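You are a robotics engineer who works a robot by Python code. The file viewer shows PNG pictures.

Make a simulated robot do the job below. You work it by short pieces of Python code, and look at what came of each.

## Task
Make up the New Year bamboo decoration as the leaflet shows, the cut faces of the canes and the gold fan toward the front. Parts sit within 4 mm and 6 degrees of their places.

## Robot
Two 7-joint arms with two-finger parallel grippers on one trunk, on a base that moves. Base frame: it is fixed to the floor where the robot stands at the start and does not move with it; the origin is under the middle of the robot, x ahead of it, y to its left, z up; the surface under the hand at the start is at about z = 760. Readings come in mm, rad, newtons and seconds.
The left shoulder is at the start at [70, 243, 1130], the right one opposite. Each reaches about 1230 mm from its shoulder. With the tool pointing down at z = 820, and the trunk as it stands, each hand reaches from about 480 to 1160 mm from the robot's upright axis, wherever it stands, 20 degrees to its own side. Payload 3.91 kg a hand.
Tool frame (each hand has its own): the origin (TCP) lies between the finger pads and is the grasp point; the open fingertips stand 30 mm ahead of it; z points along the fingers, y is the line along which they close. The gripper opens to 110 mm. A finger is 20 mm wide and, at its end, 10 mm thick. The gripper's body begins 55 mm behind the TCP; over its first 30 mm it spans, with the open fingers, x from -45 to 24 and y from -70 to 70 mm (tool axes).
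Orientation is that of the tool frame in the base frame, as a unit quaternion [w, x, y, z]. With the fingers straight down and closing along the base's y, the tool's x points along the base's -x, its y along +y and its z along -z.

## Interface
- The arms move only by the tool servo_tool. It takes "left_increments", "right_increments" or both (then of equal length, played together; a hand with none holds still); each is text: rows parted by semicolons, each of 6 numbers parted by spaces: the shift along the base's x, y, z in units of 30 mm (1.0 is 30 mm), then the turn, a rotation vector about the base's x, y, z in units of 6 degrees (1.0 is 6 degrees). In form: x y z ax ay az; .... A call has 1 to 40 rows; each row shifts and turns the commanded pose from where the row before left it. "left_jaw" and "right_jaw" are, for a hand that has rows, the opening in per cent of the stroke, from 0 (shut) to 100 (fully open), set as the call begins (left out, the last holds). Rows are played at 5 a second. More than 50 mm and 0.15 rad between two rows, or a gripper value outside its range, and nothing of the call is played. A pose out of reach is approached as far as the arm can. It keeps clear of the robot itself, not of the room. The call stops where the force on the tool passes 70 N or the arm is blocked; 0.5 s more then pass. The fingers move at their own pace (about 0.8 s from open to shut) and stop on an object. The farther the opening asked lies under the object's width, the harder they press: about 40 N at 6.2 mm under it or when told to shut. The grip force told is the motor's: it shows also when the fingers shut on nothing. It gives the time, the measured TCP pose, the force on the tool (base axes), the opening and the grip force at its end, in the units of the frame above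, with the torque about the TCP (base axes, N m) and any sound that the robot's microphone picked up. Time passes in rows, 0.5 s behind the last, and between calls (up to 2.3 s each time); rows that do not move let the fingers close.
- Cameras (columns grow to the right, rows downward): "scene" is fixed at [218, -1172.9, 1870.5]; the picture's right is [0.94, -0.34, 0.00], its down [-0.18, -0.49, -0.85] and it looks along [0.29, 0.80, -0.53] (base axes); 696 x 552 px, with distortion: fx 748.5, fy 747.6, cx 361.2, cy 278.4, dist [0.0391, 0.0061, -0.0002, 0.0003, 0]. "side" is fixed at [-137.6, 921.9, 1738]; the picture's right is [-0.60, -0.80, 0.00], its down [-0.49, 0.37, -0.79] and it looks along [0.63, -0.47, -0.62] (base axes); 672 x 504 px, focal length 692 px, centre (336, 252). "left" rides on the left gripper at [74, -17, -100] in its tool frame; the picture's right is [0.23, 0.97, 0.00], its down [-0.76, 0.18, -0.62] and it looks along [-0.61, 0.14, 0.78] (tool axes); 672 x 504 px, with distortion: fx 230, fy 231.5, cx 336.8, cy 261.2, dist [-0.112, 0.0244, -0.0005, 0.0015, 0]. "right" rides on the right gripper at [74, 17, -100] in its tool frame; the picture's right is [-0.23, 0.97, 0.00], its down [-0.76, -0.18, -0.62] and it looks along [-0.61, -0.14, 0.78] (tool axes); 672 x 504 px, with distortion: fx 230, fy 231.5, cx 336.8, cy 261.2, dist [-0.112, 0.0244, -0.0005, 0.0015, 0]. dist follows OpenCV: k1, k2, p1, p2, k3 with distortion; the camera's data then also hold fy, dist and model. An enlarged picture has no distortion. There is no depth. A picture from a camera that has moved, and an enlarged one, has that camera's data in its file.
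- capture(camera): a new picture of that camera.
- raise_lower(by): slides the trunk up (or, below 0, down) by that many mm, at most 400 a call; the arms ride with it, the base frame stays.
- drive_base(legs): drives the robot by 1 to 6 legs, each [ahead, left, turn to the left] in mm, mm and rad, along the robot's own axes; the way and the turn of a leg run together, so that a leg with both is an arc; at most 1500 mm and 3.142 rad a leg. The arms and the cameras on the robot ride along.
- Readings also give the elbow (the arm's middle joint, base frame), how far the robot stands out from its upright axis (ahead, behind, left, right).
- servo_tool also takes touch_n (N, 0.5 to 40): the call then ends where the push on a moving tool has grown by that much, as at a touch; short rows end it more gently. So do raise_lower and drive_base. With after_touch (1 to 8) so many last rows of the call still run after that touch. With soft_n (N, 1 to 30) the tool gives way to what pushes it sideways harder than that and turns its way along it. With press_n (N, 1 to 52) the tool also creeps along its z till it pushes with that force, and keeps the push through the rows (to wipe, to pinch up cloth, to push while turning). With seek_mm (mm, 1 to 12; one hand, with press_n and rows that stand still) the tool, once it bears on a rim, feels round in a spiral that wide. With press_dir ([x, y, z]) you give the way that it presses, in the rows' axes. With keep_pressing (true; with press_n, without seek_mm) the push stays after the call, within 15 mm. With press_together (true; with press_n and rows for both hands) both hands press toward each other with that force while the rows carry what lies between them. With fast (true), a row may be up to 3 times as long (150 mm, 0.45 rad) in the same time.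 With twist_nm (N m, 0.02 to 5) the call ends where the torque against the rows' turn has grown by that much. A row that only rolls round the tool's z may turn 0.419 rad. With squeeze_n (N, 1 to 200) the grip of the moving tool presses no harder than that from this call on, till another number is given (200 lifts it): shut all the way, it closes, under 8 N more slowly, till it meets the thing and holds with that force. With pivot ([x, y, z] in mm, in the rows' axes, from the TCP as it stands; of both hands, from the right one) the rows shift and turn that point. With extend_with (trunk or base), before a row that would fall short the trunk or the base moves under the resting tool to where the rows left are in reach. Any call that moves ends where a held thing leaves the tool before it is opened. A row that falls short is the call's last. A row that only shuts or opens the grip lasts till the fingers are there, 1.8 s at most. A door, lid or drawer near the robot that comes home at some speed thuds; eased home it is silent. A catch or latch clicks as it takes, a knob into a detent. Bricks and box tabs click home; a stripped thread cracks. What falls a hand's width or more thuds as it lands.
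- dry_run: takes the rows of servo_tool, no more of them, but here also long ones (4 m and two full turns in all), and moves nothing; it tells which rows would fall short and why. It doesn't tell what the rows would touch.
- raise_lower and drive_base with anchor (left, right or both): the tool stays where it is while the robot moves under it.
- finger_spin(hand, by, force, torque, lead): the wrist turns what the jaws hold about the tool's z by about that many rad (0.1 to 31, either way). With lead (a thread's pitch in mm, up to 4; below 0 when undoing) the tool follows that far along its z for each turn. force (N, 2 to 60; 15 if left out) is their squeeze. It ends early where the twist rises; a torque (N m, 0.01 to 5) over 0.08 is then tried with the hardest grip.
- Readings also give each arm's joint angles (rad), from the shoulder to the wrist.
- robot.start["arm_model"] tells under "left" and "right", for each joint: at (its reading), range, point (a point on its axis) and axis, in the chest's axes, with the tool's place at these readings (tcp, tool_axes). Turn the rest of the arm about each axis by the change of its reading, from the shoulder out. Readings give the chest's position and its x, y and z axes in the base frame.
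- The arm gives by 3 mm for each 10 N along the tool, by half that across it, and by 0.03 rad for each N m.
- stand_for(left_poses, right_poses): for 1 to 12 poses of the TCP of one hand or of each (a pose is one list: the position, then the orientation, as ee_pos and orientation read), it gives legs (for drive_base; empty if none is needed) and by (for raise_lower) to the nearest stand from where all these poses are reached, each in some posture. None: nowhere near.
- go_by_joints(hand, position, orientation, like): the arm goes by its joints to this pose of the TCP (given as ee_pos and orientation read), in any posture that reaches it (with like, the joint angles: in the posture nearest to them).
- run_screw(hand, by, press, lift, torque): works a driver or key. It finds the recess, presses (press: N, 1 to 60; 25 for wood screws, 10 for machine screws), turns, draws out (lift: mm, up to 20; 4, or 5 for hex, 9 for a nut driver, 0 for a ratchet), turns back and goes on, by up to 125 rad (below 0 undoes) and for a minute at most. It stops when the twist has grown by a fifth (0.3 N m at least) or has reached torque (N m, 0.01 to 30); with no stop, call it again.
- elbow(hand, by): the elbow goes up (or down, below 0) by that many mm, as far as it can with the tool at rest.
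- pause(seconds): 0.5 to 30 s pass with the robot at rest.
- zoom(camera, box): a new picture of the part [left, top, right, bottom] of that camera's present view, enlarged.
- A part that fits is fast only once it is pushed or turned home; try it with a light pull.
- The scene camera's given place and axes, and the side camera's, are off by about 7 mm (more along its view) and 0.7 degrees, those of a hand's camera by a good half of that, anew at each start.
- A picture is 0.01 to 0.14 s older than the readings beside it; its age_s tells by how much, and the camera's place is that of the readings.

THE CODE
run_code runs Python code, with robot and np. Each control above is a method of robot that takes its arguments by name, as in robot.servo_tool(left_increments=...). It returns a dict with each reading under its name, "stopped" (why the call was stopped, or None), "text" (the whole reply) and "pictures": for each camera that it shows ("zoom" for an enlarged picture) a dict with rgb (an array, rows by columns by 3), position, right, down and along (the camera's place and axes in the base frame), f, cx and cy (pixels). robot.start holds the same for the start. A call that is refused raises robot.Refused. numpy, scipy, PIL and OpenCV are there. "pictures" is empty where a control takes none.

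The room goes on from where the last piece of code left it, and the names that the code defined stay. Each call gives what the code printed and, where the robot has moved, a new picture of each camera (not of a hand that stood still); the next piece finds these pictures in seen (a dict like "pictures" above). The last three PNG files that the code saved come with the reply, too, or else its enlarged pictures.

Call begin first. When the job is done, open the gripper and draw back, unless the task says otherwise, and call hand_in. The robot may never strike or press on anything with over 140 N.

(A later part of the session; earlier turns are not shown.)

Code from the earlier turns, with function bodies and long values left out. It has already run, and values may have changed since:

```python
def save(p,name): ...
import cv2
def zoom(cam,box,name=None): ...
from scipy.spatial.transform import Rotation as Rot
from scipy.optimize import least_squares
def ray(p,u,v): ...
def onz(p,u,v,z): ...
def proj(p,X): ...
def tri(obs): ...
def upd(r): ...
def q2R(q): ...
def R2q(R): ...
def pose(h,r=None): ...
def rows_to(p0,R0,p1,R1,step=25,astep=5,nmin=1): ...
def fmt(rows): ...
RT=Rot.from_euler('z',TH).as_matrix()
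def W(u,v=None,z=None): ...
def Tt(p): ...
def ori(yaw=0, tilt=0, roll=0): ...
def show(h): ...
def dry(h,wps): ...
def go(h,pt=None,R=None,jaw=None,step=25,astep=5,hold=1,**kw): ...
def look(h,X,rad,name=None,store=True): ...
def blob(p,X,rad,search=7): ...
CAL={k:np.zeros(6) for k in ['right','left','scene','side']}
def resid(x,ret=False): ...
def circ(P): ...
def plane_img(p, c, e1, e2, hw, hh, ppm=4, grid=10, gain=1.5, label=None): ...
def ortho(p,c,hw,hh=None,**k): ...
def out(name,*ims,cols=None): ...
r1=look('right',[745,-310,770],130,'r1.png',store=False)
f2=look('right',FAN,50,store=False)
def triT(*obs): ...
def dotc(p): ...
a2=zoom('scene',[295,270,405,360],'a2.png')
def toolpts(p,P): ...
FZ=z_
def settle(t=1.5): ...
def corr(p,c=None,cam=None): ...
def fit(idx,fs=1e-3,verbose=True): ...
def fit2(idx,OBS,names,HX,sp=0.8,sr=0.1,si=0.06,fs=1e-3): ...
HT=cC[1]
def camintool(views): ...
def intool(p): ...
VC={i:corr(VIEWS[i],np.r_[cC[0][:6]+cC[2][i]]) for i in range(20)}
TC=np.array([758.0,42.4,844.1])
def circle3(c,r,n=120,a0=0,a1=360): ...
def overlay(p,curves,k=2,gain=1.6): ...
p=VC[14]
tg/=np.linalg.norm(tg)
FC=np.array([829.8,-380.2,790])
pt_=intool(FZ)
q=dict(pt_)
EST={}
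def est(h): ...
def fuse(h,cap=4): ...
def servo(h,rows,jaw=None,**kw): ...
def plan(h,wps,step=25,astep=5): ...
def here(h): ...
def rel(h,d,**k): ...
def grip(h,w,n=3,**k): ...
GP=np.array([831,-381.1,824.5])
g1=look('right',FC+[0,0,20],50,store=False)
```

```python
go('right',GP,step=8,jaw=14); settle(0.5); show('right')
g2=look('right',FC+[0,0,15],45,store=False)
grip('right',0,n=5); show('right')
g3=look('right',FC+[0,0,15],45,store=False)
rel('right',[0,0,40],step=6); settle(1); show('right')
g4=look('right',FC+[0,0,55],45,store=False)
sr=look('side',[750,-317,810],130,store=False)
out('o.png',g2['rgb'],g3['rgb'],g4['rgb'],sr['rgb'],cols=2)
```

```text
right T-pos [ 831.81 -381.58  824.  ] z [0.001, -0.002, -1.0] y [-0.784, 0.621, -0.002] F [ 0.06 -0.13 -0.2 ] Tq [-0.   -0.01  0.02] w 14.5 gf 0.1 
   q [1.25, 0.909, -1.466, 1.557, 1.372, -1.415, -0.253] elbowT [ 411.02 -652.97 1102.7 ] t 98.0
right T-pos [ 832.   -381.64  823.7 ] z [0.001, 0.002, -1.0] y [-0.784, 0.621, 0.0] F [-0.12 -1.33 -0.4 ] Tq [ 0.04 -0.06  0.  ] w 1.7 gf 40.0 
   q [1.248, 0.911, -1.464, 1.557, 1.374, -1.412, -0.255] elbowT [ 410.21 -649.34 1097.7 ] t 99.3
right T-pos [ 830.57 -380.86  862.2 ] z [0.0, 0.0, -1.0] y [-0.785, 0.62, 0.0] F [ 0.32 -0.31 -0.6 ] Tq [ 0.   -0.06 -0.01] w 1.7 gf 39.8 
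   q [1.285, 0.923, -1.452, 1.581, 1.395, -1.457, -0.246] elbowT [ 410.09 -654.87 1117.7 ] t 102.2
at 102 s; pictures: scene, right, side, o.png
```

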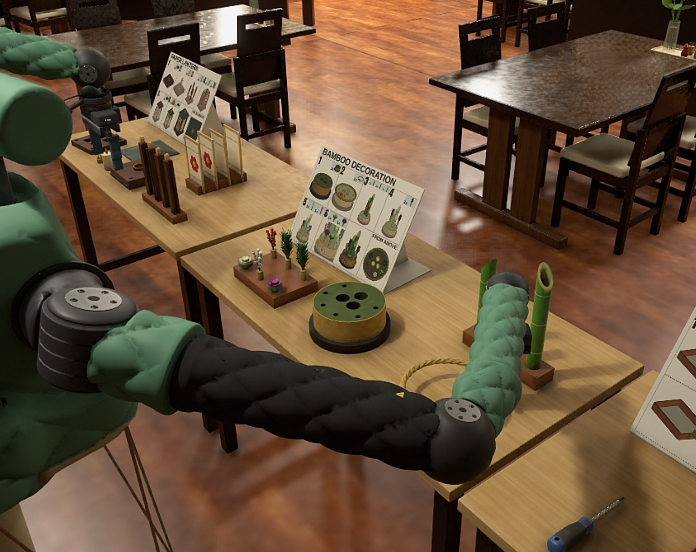

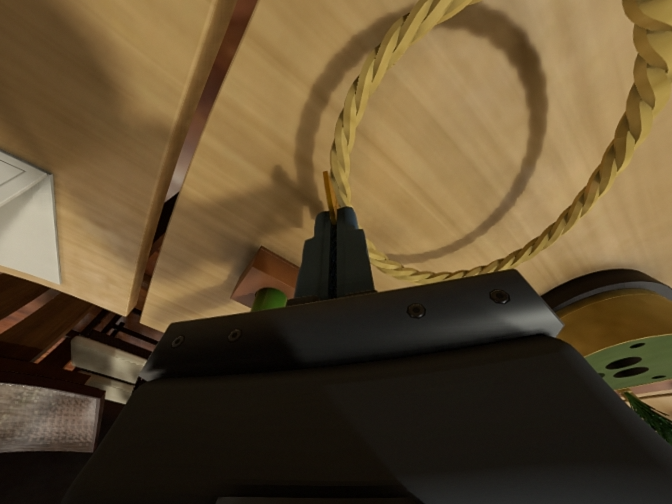

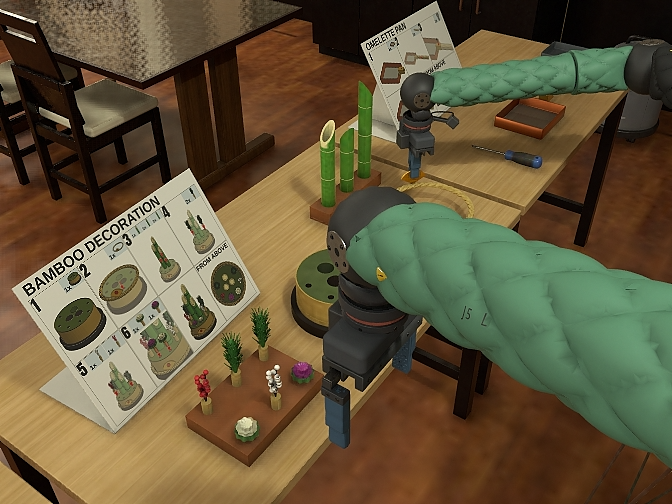

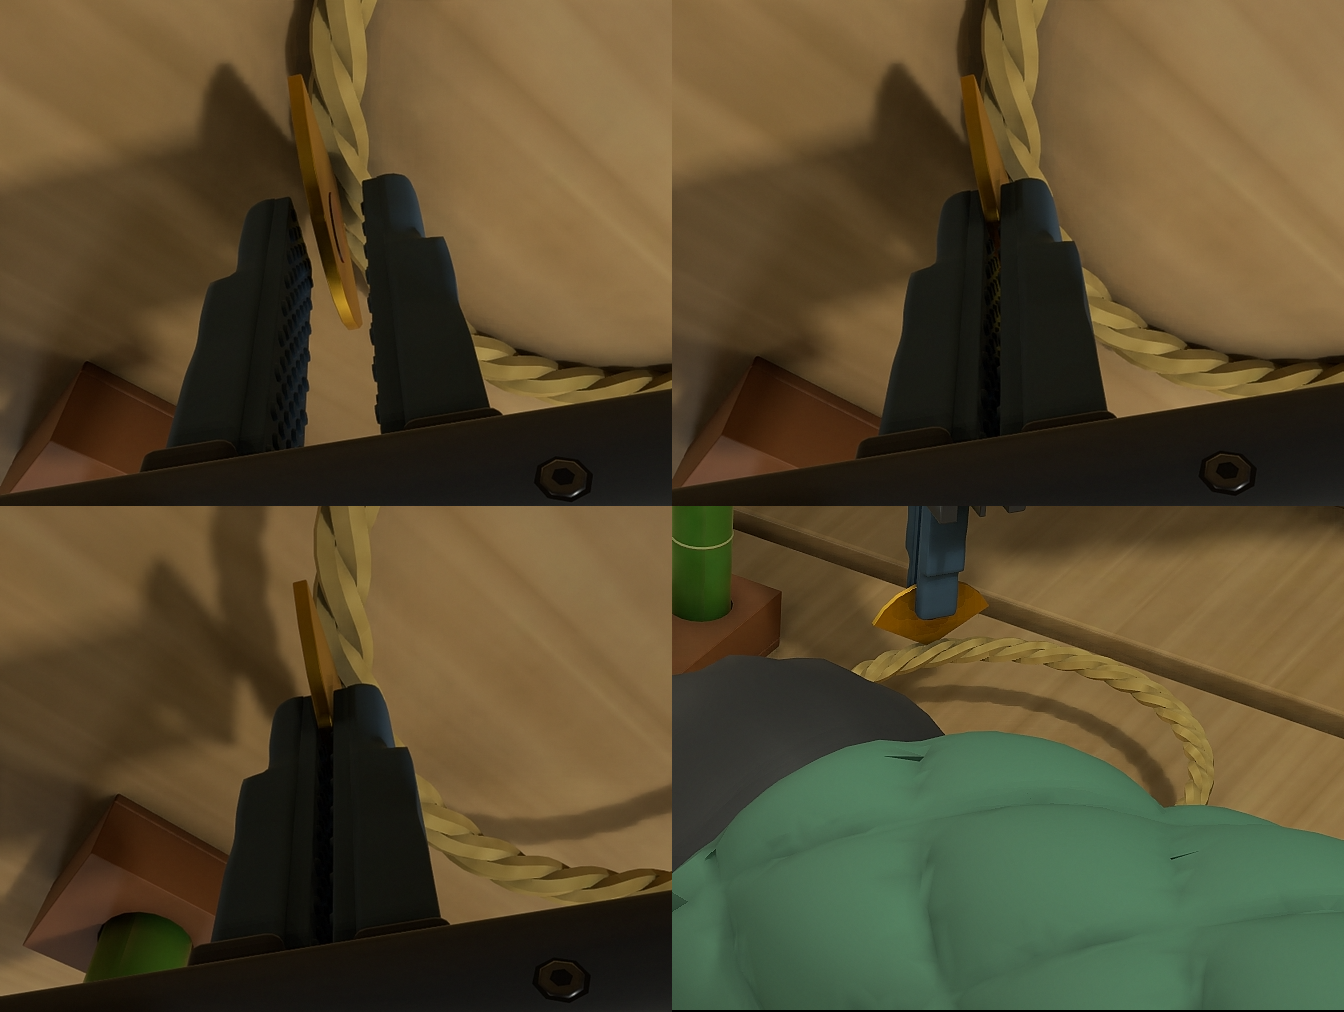

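```python
rel('right',[0,0,90],step=15)
go('right',[700,-300,960],ori(0),step=15,astep=4)
go('right',[655,-120,960],ori(-90),step=15,astep=4); show('right')
go('right',[655,42.4,935],step=15); settle(1); show('right')
print(robot.dry_run(left_increments=fmt([[0,0,0,0,0,0]]))['text'])
p=dict(robot.capture(camera='right')['pictures']['right']); p['cam']='right'
pc=corr(p)
out('o.png',ortho(pc,[758,42.4,878],125,ppm=4))
sv=look('scene',[758,42,850],150,'s.png',store=False)
```

```text
right T-pos [ 654.91 -120.11  960.8 ] z [-0.005, -0.004, -1.0] y [1.0, 0.004, -0.005] F [ 0.32 -0.95 -0.9 ] Tq [-0.01  0.03  0.02] w 1.7 gf 39.6 
   q [1.281, 0.749, -1.339, 2.072, 1.4, -1.7, 2.848] elbowT [ 474.07 -585.69 1095.6 ] t 112.2
right T-pos [656.41  42.63 935.4 ] z [-0.002, 0.003, -1.0] y [1.0, -0.001, -0.002] F [-0.92  0.72  0.2 ] Tq [0.01 0.06 0.02] w 1.7 gf 39.9 
   q [1.281, 0.452, -1.396, 1.939, 1.34, -1.7, 3.018] elbowT [ 550.93 -447.3  1068.2 ] t 116.0
every row is in reach
at 116 s; pictures: scene, right, side, o.png, s.png
```

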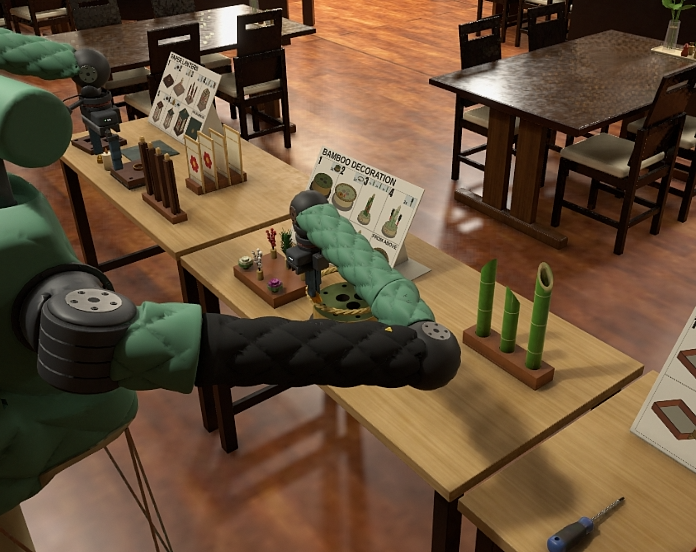

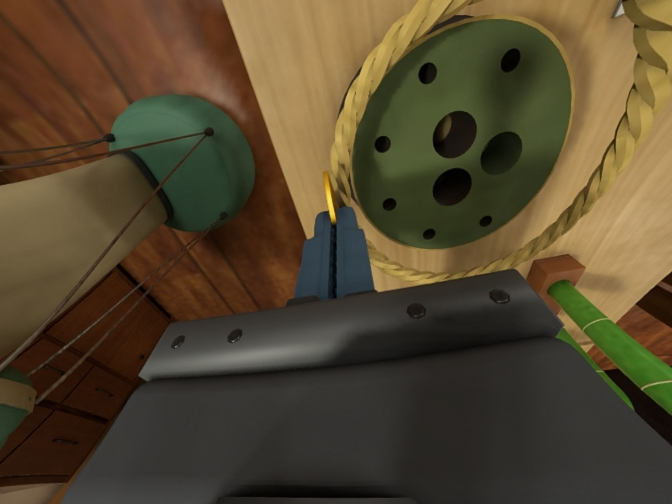

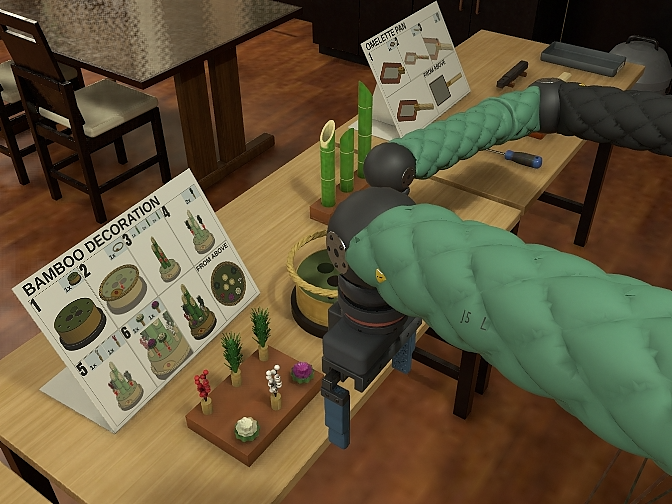

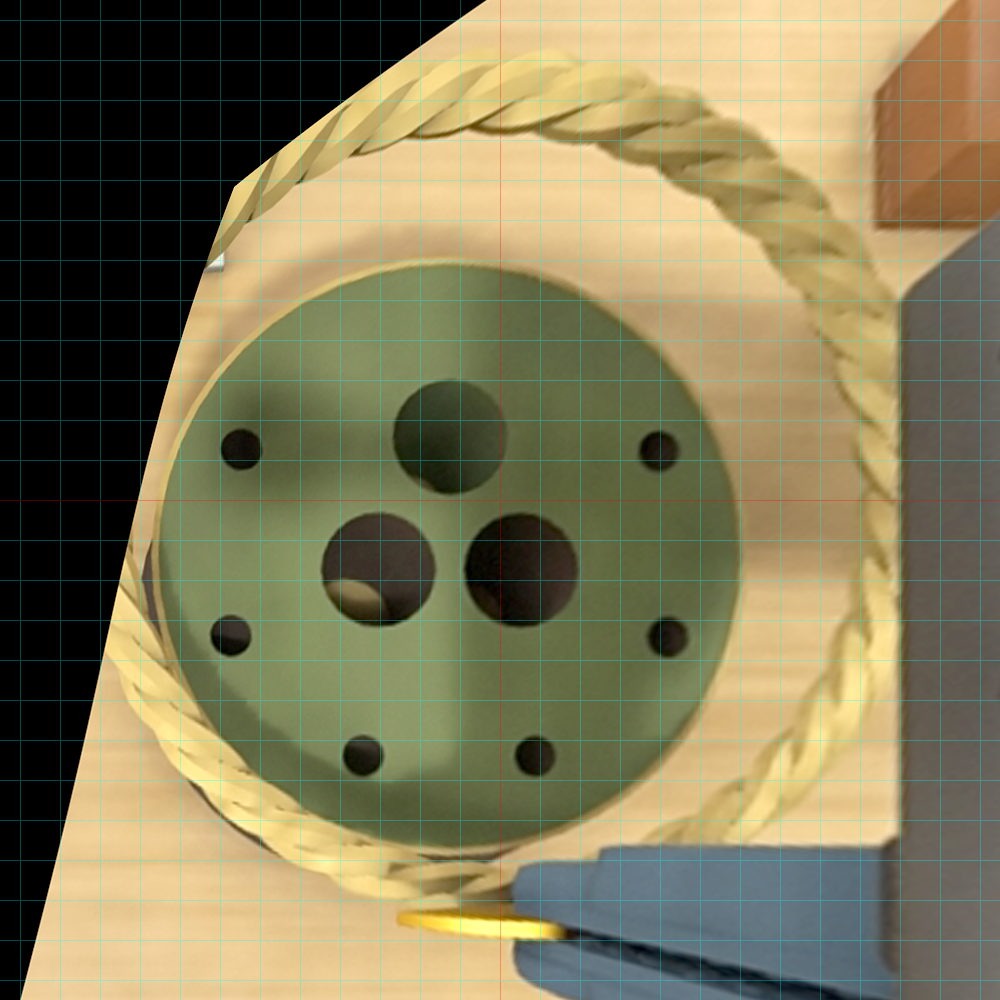

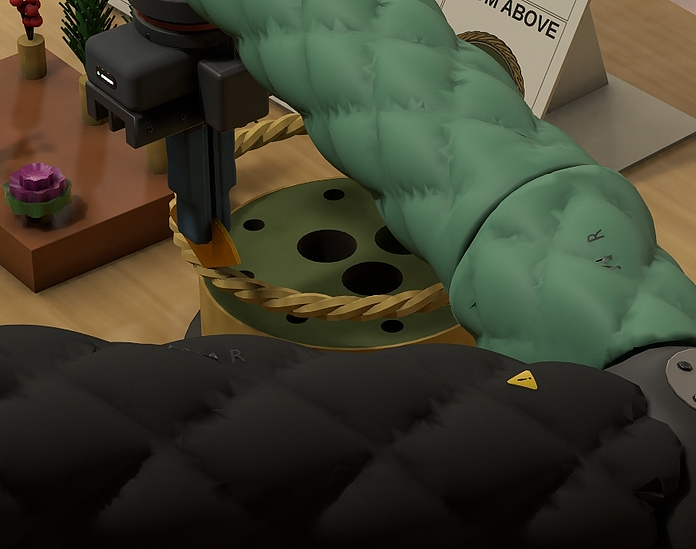

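```python
show('left')
print(dry('left',[([700,420,1100],ori(-20,10)),([740,330,1020],ori(-70,25))]))
print(dry('right',[([655,42.4,848],None)]))
```

```text
left T-pos [ 396.54  504.26 1186.6 ] z [-0.002, -0.002, -1.0] y [0.004, 1.0, -0.002] F [1.04 0.29 1.  ] Tq [0.   0.01 0.01] w 109.9 gf 0.0 
   q [0.527, 2.248, -0.445, 2.409, 2.1, -1.271, 0.429] elbowT [ -61.83  675.28 1510.3 ] t 116.0
every row is in reach
every row is in reach
at 116 s; pictures: scene, side
```

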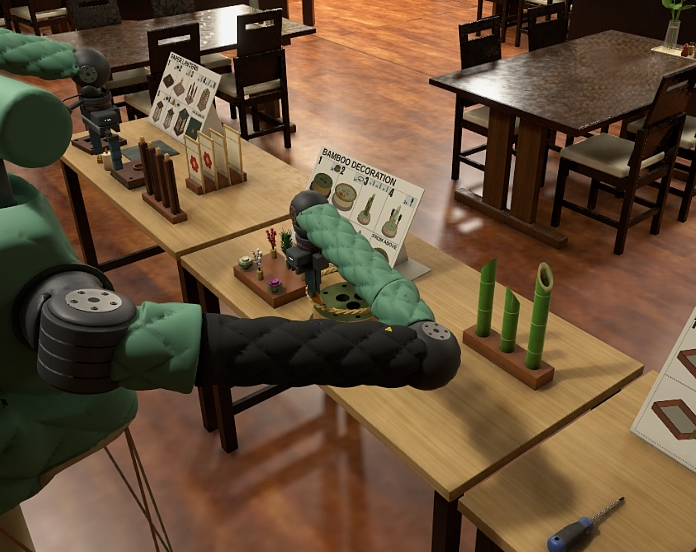

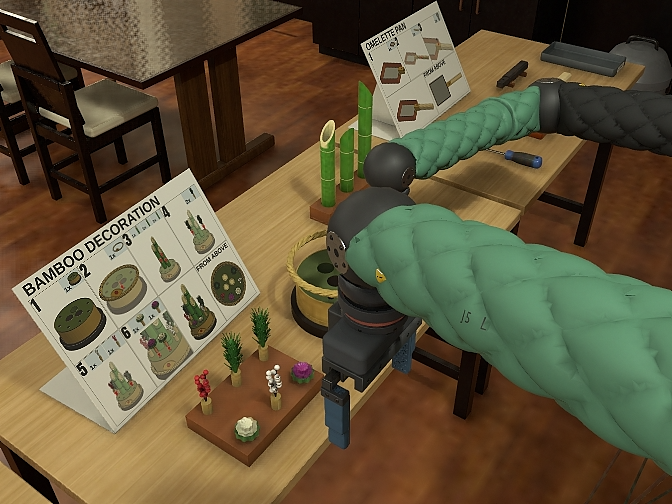

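```python
go('left',[700,420,1100],ori(-20,10)); show('left')
go('left',[760,300,1030],ori(-80,25)); settle(1); show('left'); show('right')
l1=look('left',[758,42,860],125,'l1.png',store=False)
s1=look('side',[758,42,850],140,'s1.png',store=False)
```

```text
left T-pos [ 700.25  419.91 1101.9 ] z [0.164, -0.061, -0.985] y [0.344, 0.939, -0.001] F [ 0.19 -0.69  0.2 ] Tq [-0.    0.02  0.  ] w 109.9 gf 0.0 
   q [-0.485, 2.22, 0.333, 2.011, 1.958, -0.962, 0.293] elbowT [ 259.63  665.4  1492.  ] t 120.0
left T-pos [ 758.96  299.92 1030.8 ] z [0.079, -0.42, -0.904] y [0.984, 0.177, 0.004] F [-0.07  0.44  0.  ] Tq [-0.01 -0.01 -0.01] w 109.9 gf 0.1 
   q [-0.935, 2.204, 0.724, 1.876, 2.182, -0.852, -0.845] elbowT [ 362.03  664.32 1391.5 ] t 124.3
right T-pos [656.5  42.6 935.4] z [-0.002, 0.003, -1.0] y [1.0, -0.001, -0.002] F [-0.03 -0.1  -1.2 ] Tq [-0.01  0.03 -0.03] w 1.7 gf 39.9 
   q [1.281, 0.452, -1.396, 1.948, 1.339, -1.702, 3.025] elbowT [ 551.77 -449.57 1073.2 ] t 124.3
at 124 s; pictures: scene, left, side, l1.png, s1.png
```

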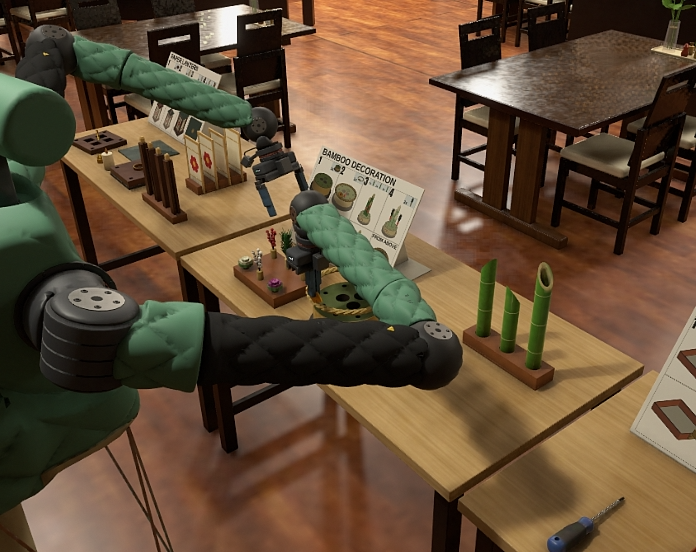

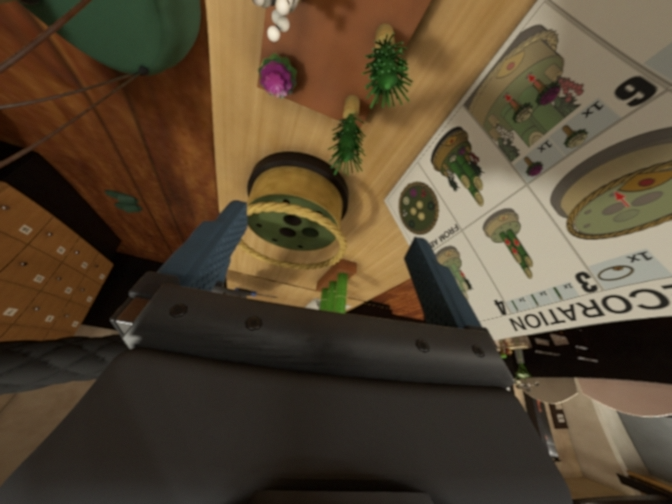

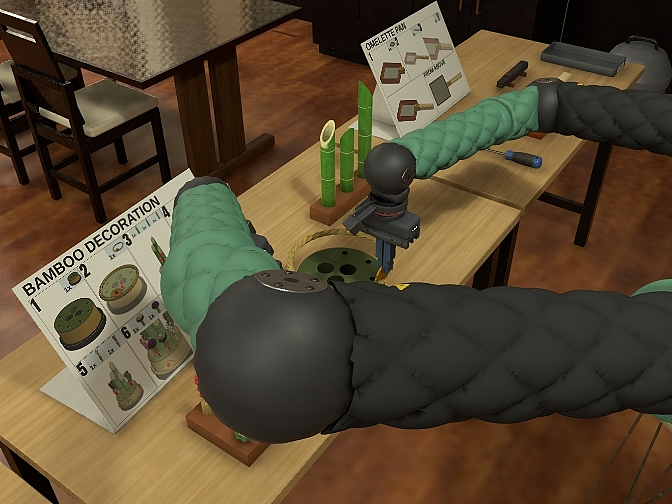

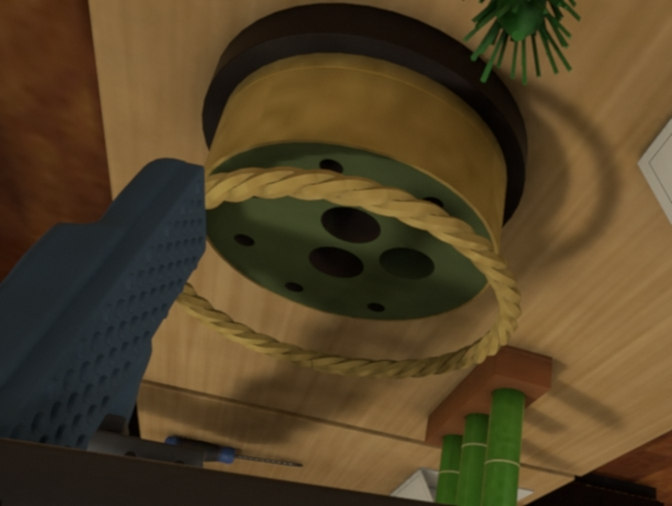

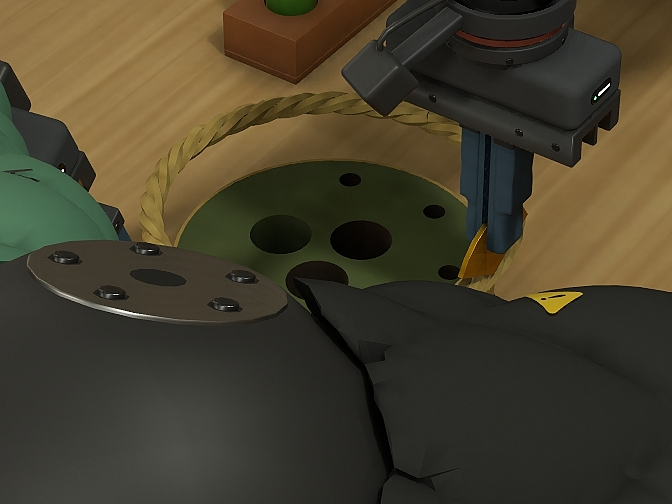

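```python
def pnp(p,use=None,sp=0.8,sr=0.1,search=5,verbose=True):
    pc=corr(p); X=[];UV=[]
    for n in (use or list(HT)):
        big=n in('tall','left','right')
        b_=blob(pc,W(HT[n]),17.3 if big else 6.3,search=search)
        if b_ and b_[2]<0.25: X.append(W(HT[n])); UV.append(b_[0])
    if not X: print('no holes'); return pc,np.zeros(6)
    X=np.array(X);UV=np.array(UV); c0=CAL[p['cam']]
    def res(e):
        q=corr(p,c0+e); d=(X-q['position'])@q['along']
        return np.r_[((proj(q,X)-UV)*d[:,None]/q['f']).ravel()/0.08,e[:3]/sp,e[3:]/sr]
    s=least_squares(res,np.zeros(6))
    if verbose: print('pnp',len(X),'e',s.x,'rms',(res(s.x)[:-6].std()*0.08).round(3))
    return corr(p,c0+s.x),s.x
def tcp_from_cam(pc,h):
    q=intool(dict(pc,cam=h)); Bt=np.stack([q['right'],q['down'],q['along']],1); Bw=np.stack([pc['right'],pc['down'],pc['along']],1)
    R=Bw@Bt.T; return pc['position']-R@q['position'],R
rel('left',[0,0,0],R=ori(-90,25),jaw=110)
go('right',[655,42.4,913],step=6); settle(1); show('right')
z=look('right',TC,110,store=False); pc,e=pnp(z); t,R=tcp_from_cam(pc,'right'); print(Tt(t),Tt(R[:,1]),Tt(R[:,2]))
p=dict(robot.capture(camera='right')['pictures']['right']); p['cam']='right'; pf=corr(p,CAL['right']+e)
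zr=Tt(t)[2]-57.5
im=ortho(pf,[758,42.4,zr],120,ppm=4,grid=0)
for r_ in (90,105): cv2.circle(im,(480,480),int(r_*4),(255,0,0),1)
out('o.png',im)
l1=look('left',[758,42,850],115,store=False)
s1=look('side',[758,42,850],130,store=False); sv=look('scene',[758,42,850],130,store=False)
out('o2.png',l1['rgb'],s1['rgb'],sv['rgb'],cols=2)
```

```text
right T-pos [653.54  40.3  913.3 ] z [-0.002, 0.003, -1.0] y [1.0, -0.001, -0.002] F [ 0.31  0.63 -1.  ] Tq [-0.01  0.01 -0.02] w 1.7 gf 40.2 
   q [1.257, 0.456, -1.412, 1.948, 1.307, -1.684, 3.021] elbowT [ 548.29 -450.22 1060.7 ] t 127.6
pnp 7 e [ 0.7  -1.08  0.52  0.04  0.06 -0.01] rms 0.031
[653.26  40.93 913.23] [ 1. -0. -0.] [-0.  0. -1.]
at 128 s; pictures: scene, right, left, side, o.png, o2.png
```

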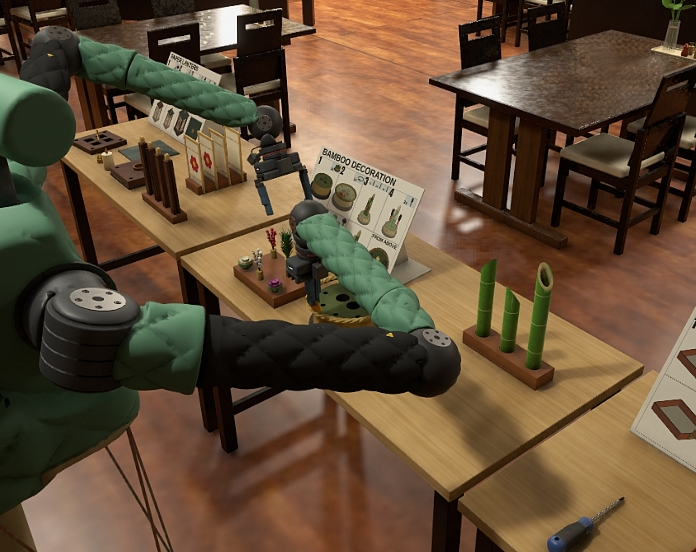

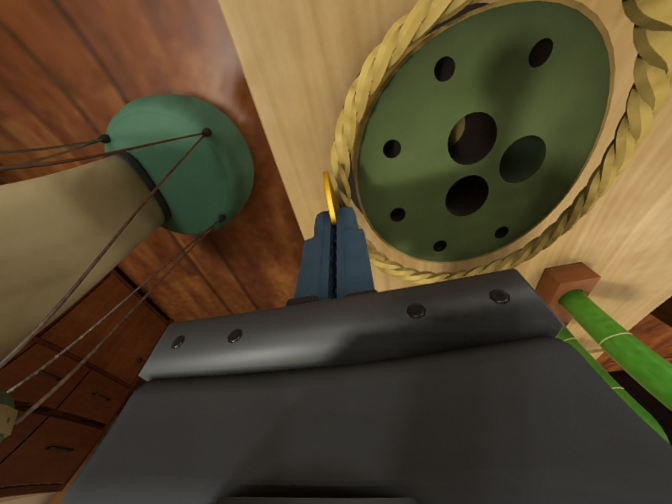

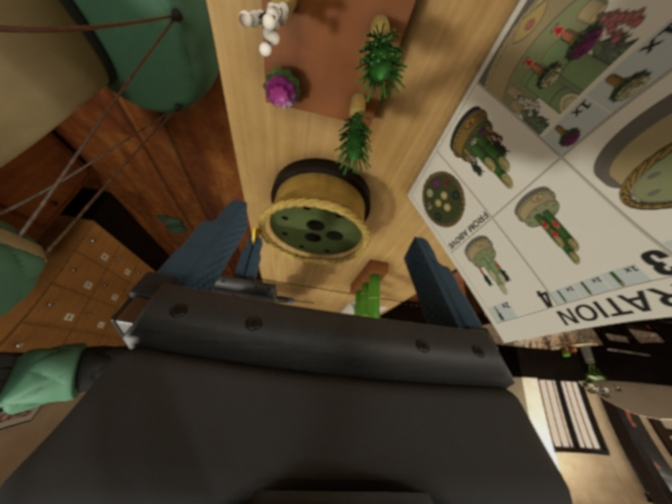

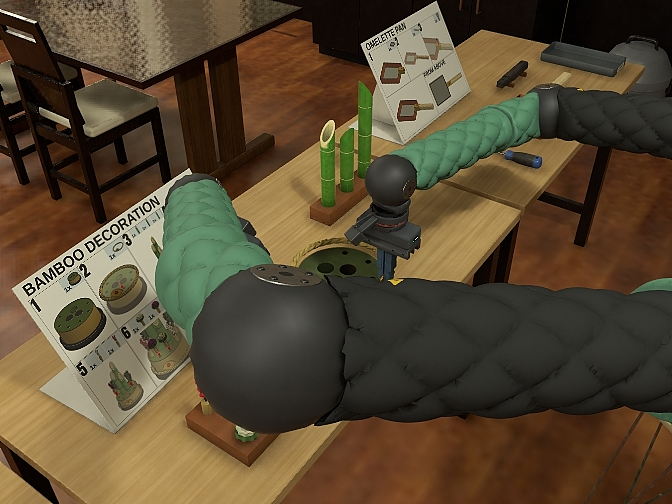

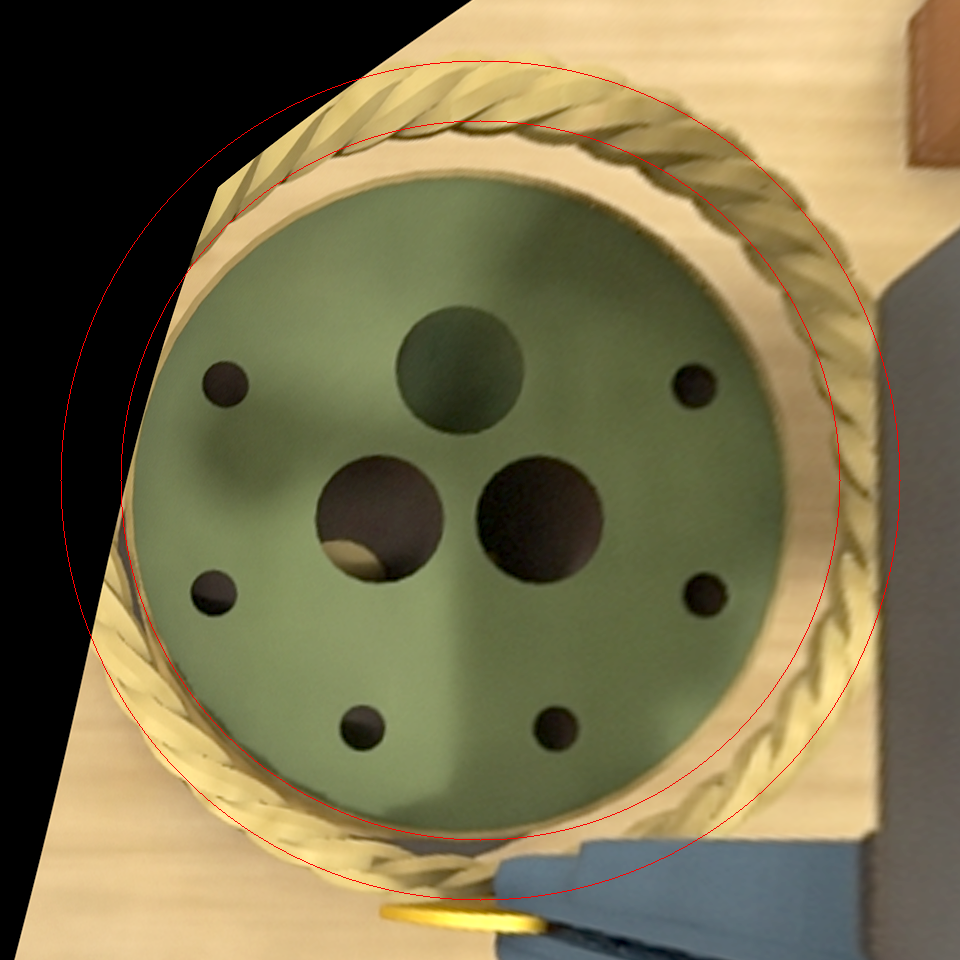

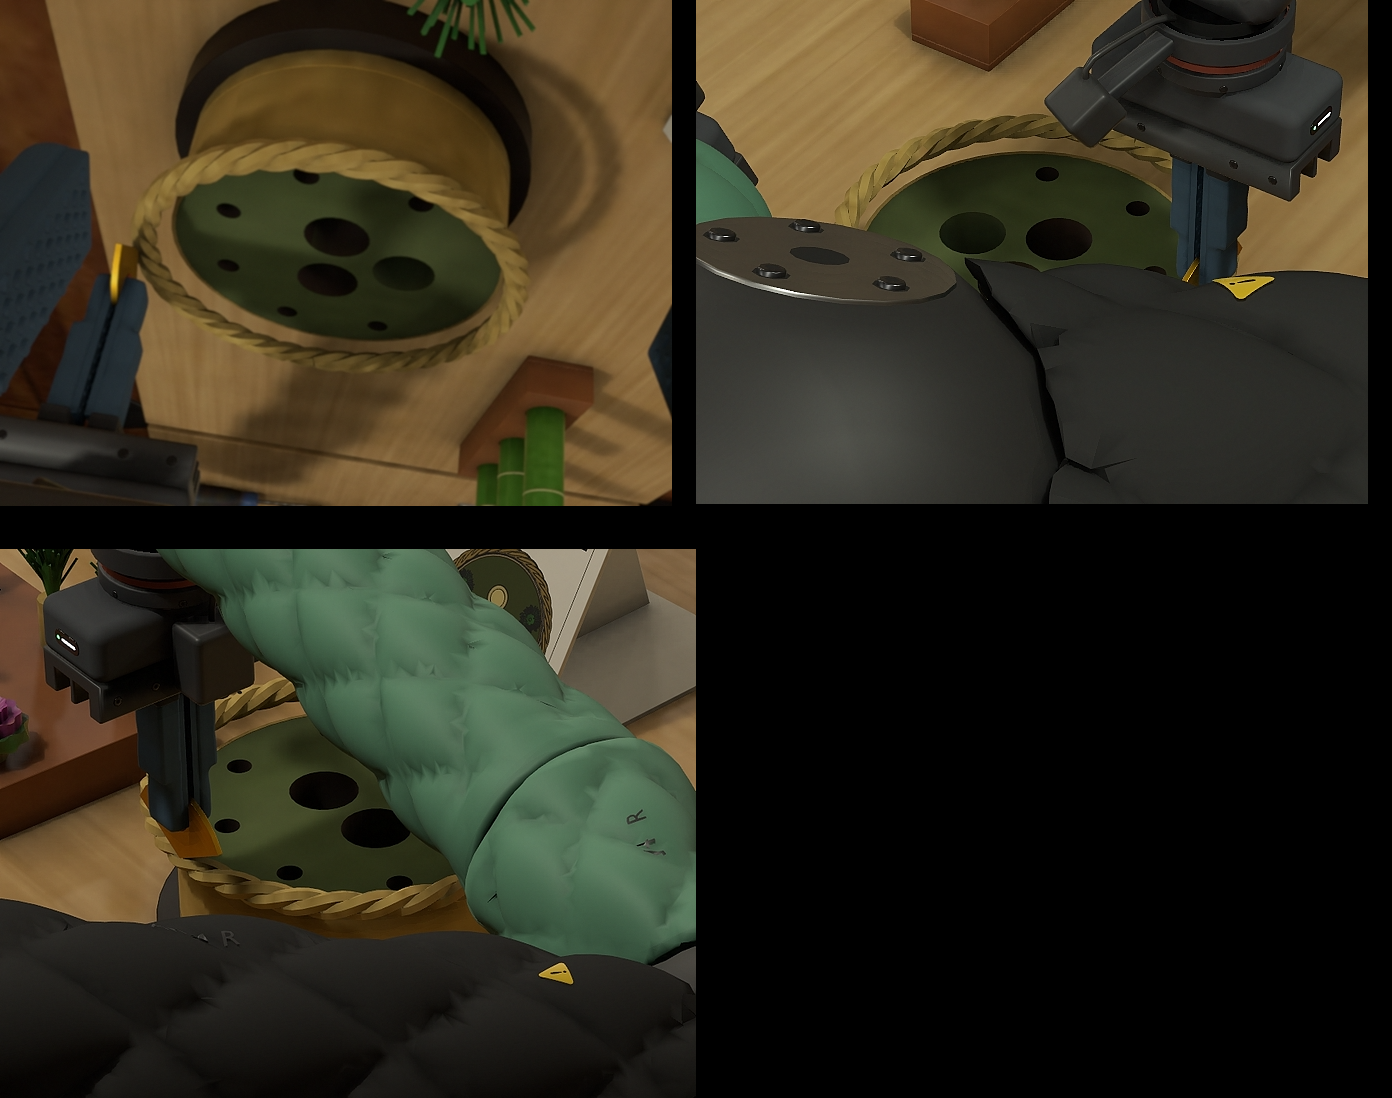

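```python
def ringcheck():
    z=look('right',TC,110,store=False); pc,e=pnp(z); t,R=tcp_from_cam(pc,'right'); print('vis tcp',Tt(t))
    p=dict(robot.capture(camera='right')['pictures']['right']); p['cam']='right'; pf=corr(p,CAL['right']+e)
    im=ortho(pf,[758,42.4,Tt(t)[2]-57.5],120,ppm=3,grid=0)
    for r_ in (90,105): cv2.circle(im,(360,360),int(r_*3),(255,0,0),1)
    l1=look('left',[758,42,840],115,store=False)
    out('o.png',im,cv2.resize(l1['rgb'],None,fx=1.4,fy=1.4))
rel('right',[0.8,0,-1],step=2)
rel('right',[0,0,-22],step=2,touch_n=2.5); settle(0.7); show('right'); ringcheck()
```

```text
right T-pos [655.52  42.5  888.3 ] z [-0.002, 0.003, -1.0] y [1.0, -0.001, -0.002] F [ 0.19  0.25 -0.4 ] Tq [-0.02  0.05  0.02] w 1.7 gf 39.9 
   q [1.239, 0.454, -1.438, 1.93, 1.281, -1.653, 3.012] elbowT [ 545.34 -449.26 1051.9 ] t 131.5
pnp 6 e [-0.94 -0.2   0.35 -0.02 -0.07  0.07] rms 0.024
vis tcp [655.07  42.05 888.37]
at 131 s; pictures: scene, right, side, o.png
```

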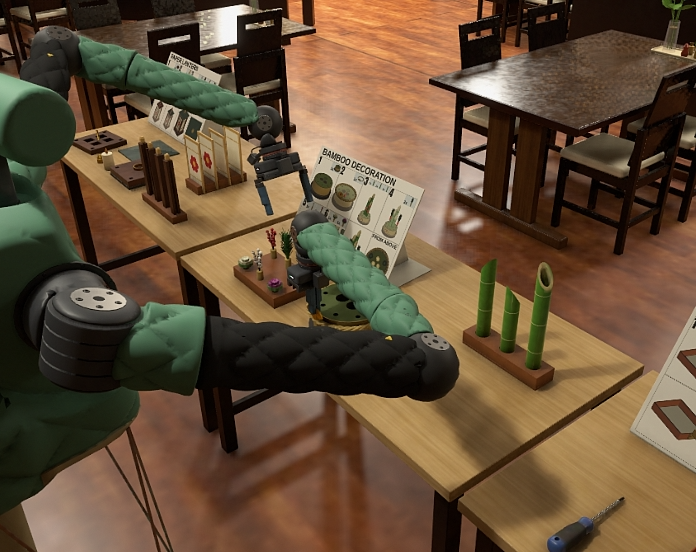

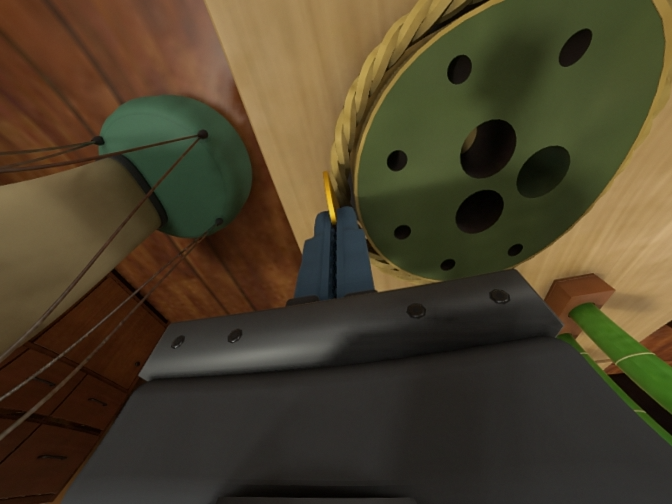

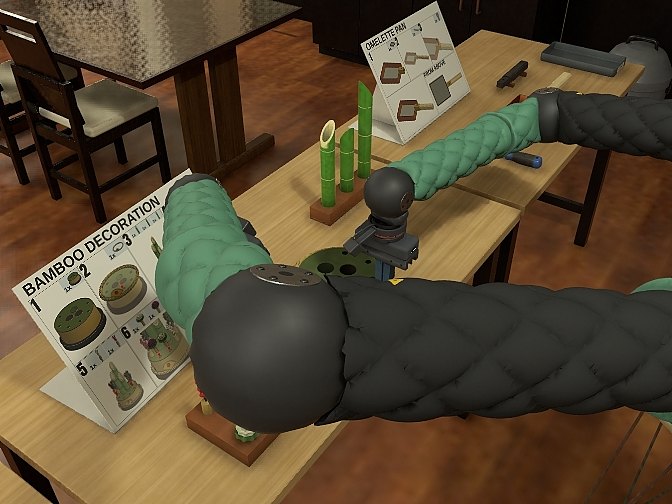

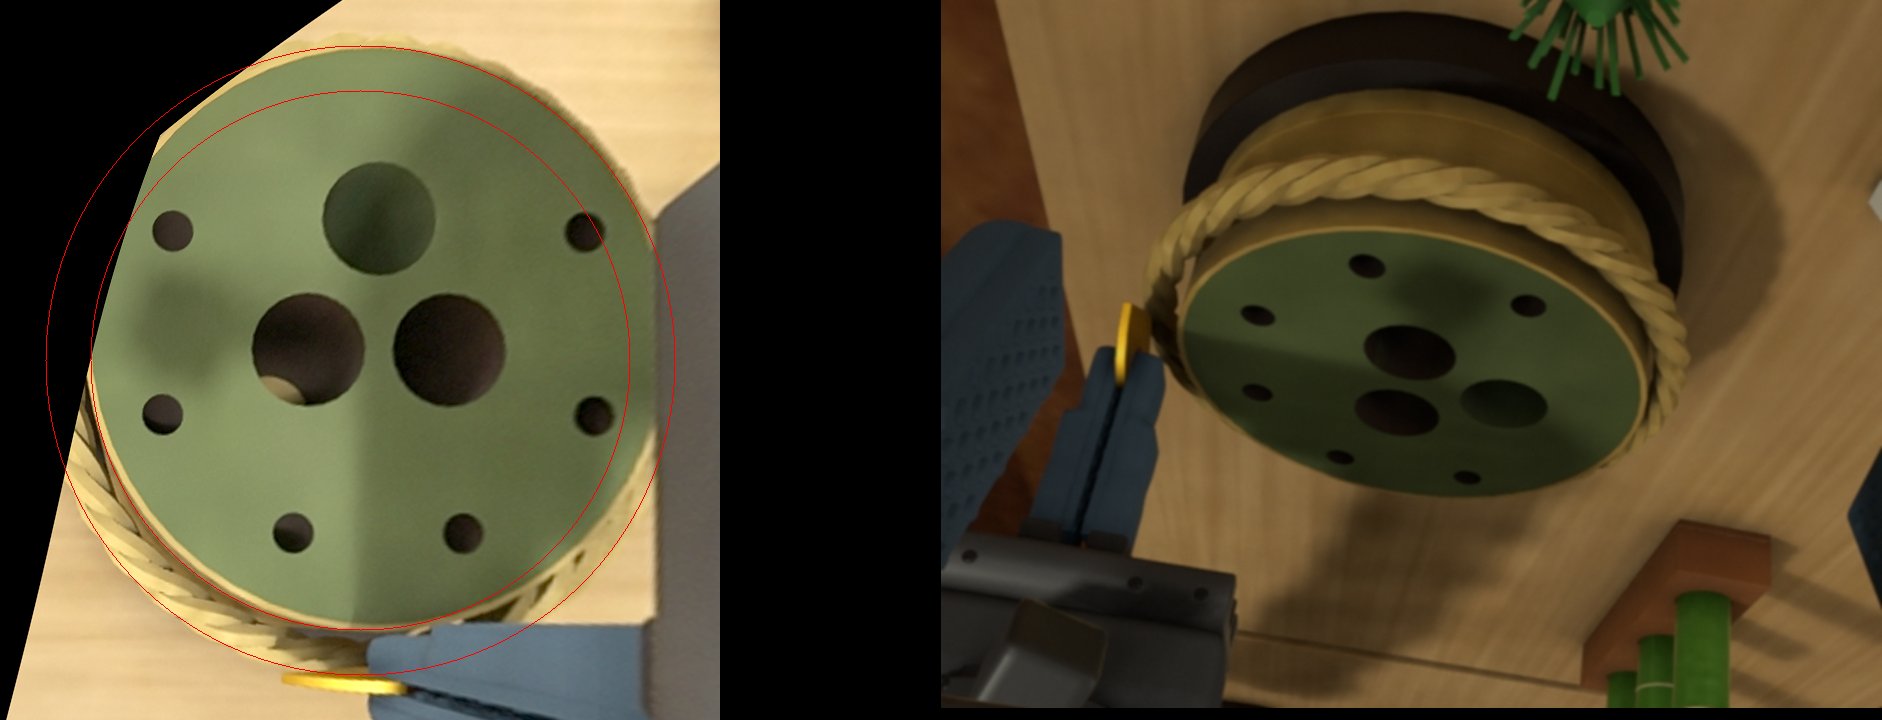

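```python
rel('right',[-0.7,0,-8],step=2,touch_n=2.5)
rel('right',[0,0,-36],step=1.5,touch_n=2.5); settle(0.7); show('right'); ringcheck()
```

```text
STOPPED: stopped in row 25 (right hand): the force on the tool changed by as much as was asked; the commanded pose now lies on the row's line, as far along as the tool got
right T-pos [655.69  41.39 847.  ] z [-0.001, -0.006, -1.0] y [1.0, -0.001, -0.001] F [0.09 0.6  0.7 ] Tq [-0.06 -0.02  0.01] w 1.7 gf 40.1 
   q [1.196, 0.452, -1.464, 1.908, 1.223, -1.623, 2.995] elbowT [ 537.78 -447.95 1029.6 ] t 139.2
pnp 6 e [-1.51 -0.37  0.59 -0.04 -0.02  0.01] rms 0.028
vis tcp [654.97  41.84 846.96]
at 139 s; pictures: scene, right, side, o.png
```

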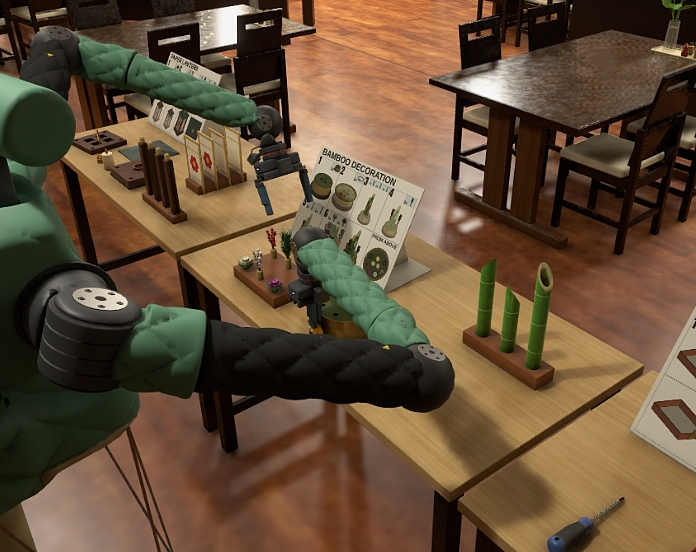

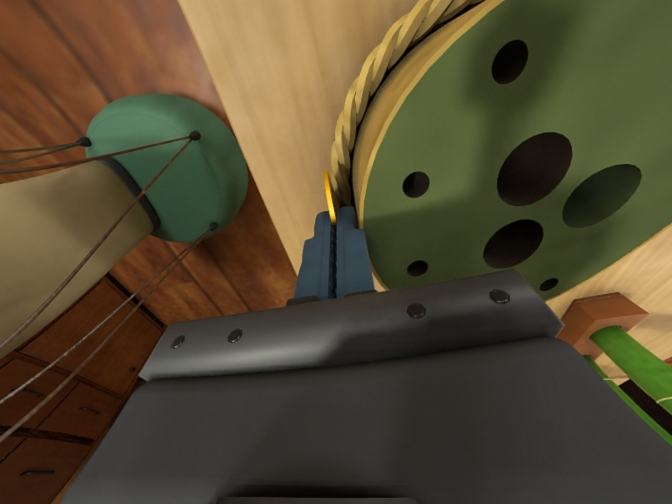

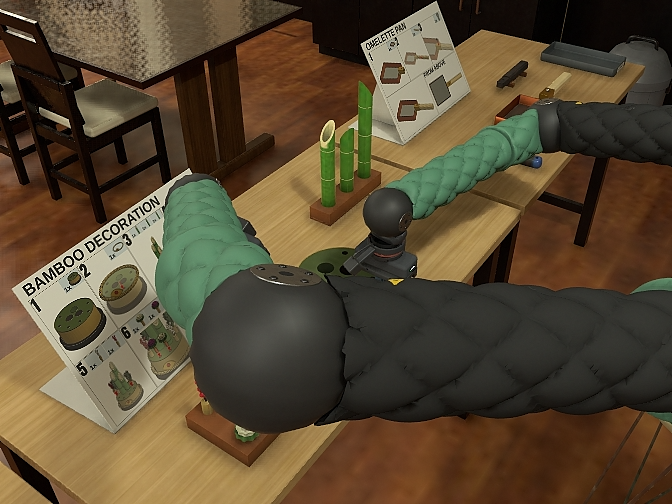

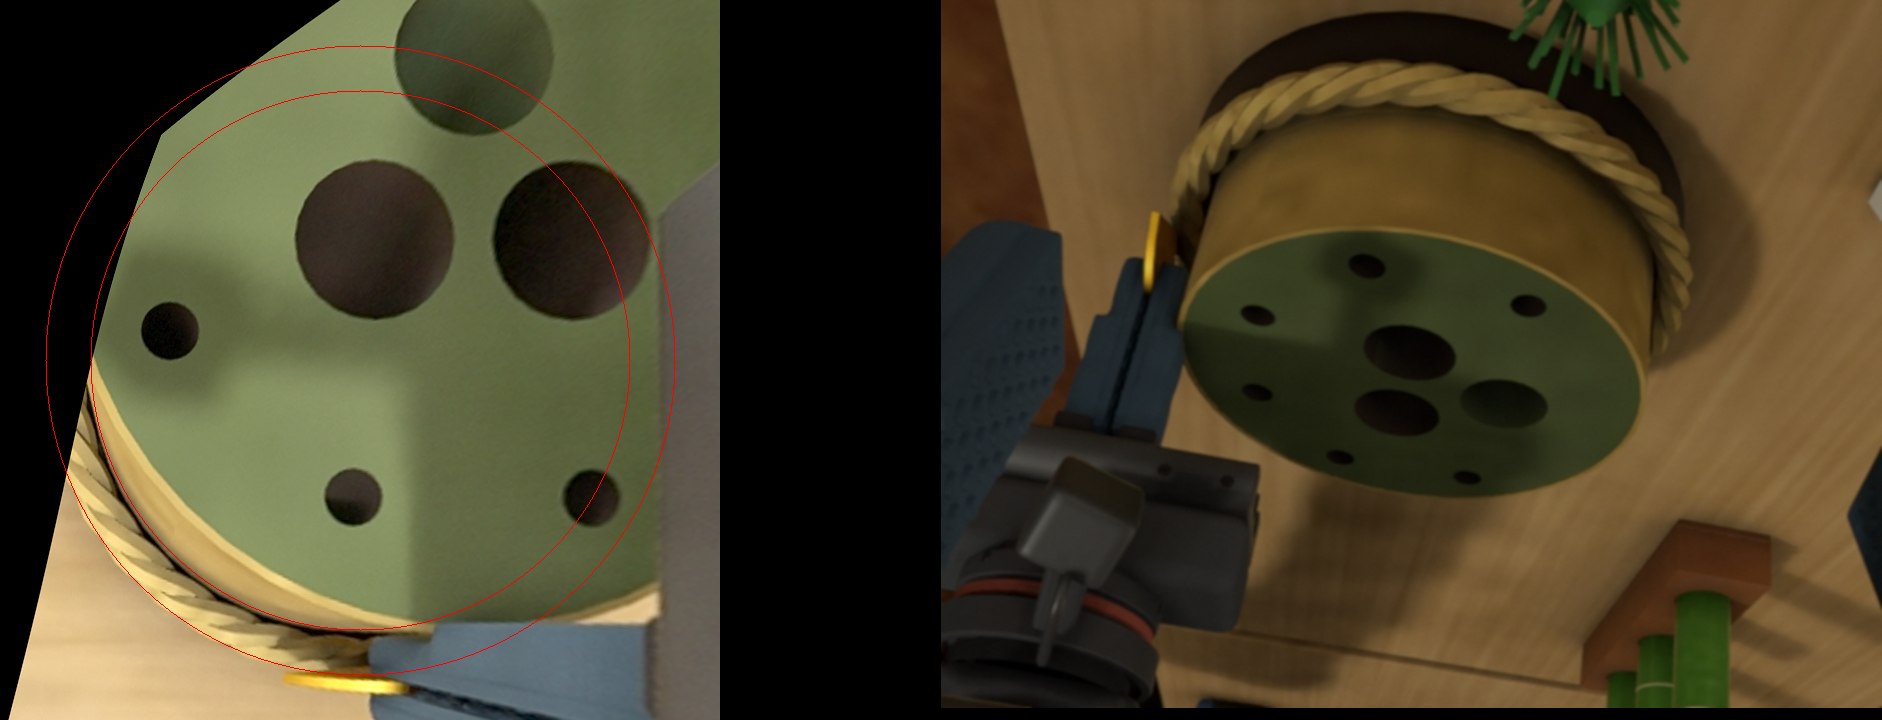

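```python
rel('right',[-0.5,0,0.3],jaw=5.2,hold=4); show('right')
g=look('right',[655,42,820],35,store=False)
rel('right',[0,0,10],step=2); show('right')
g2=look('right',[655,42,820],35,store=False)
out('o.png',g['rgb'],g2['rgb'])
```

```text
right T-pos [653.69  41.41 847.  ] z [-0.001, -0.006, -1.0] y [1.0, 0.0, -0.001] F [-0.35 -0.41  0.2 ] Tq [ 0.01 -0.03 -0.03] w 5.5 gf 0.3 
   q [1.196, 0.452, -1.464, 1.909, 1.225, -1.625, 2.997] elbowT [ 537.78 -447.95 1029.6 ] t 140.4
right T-pos [654.83  41.67 856.7 ] z [-0.001, -0.006, -1.0] y [1.0, -0.001, -0.001] F [-0.06  0.13  0.4 ] Tq [-0.   -0.01 -0.03] w 5.5 gf 0.1 
   q [1.204, 0.452, -1.454, 1.916, 1.236, -1.637, 3.0] elbowT [ 537.69 -448.87 1035.5 ] t 141.7
at 142 s; pictures: scene, right, side, o.png
```

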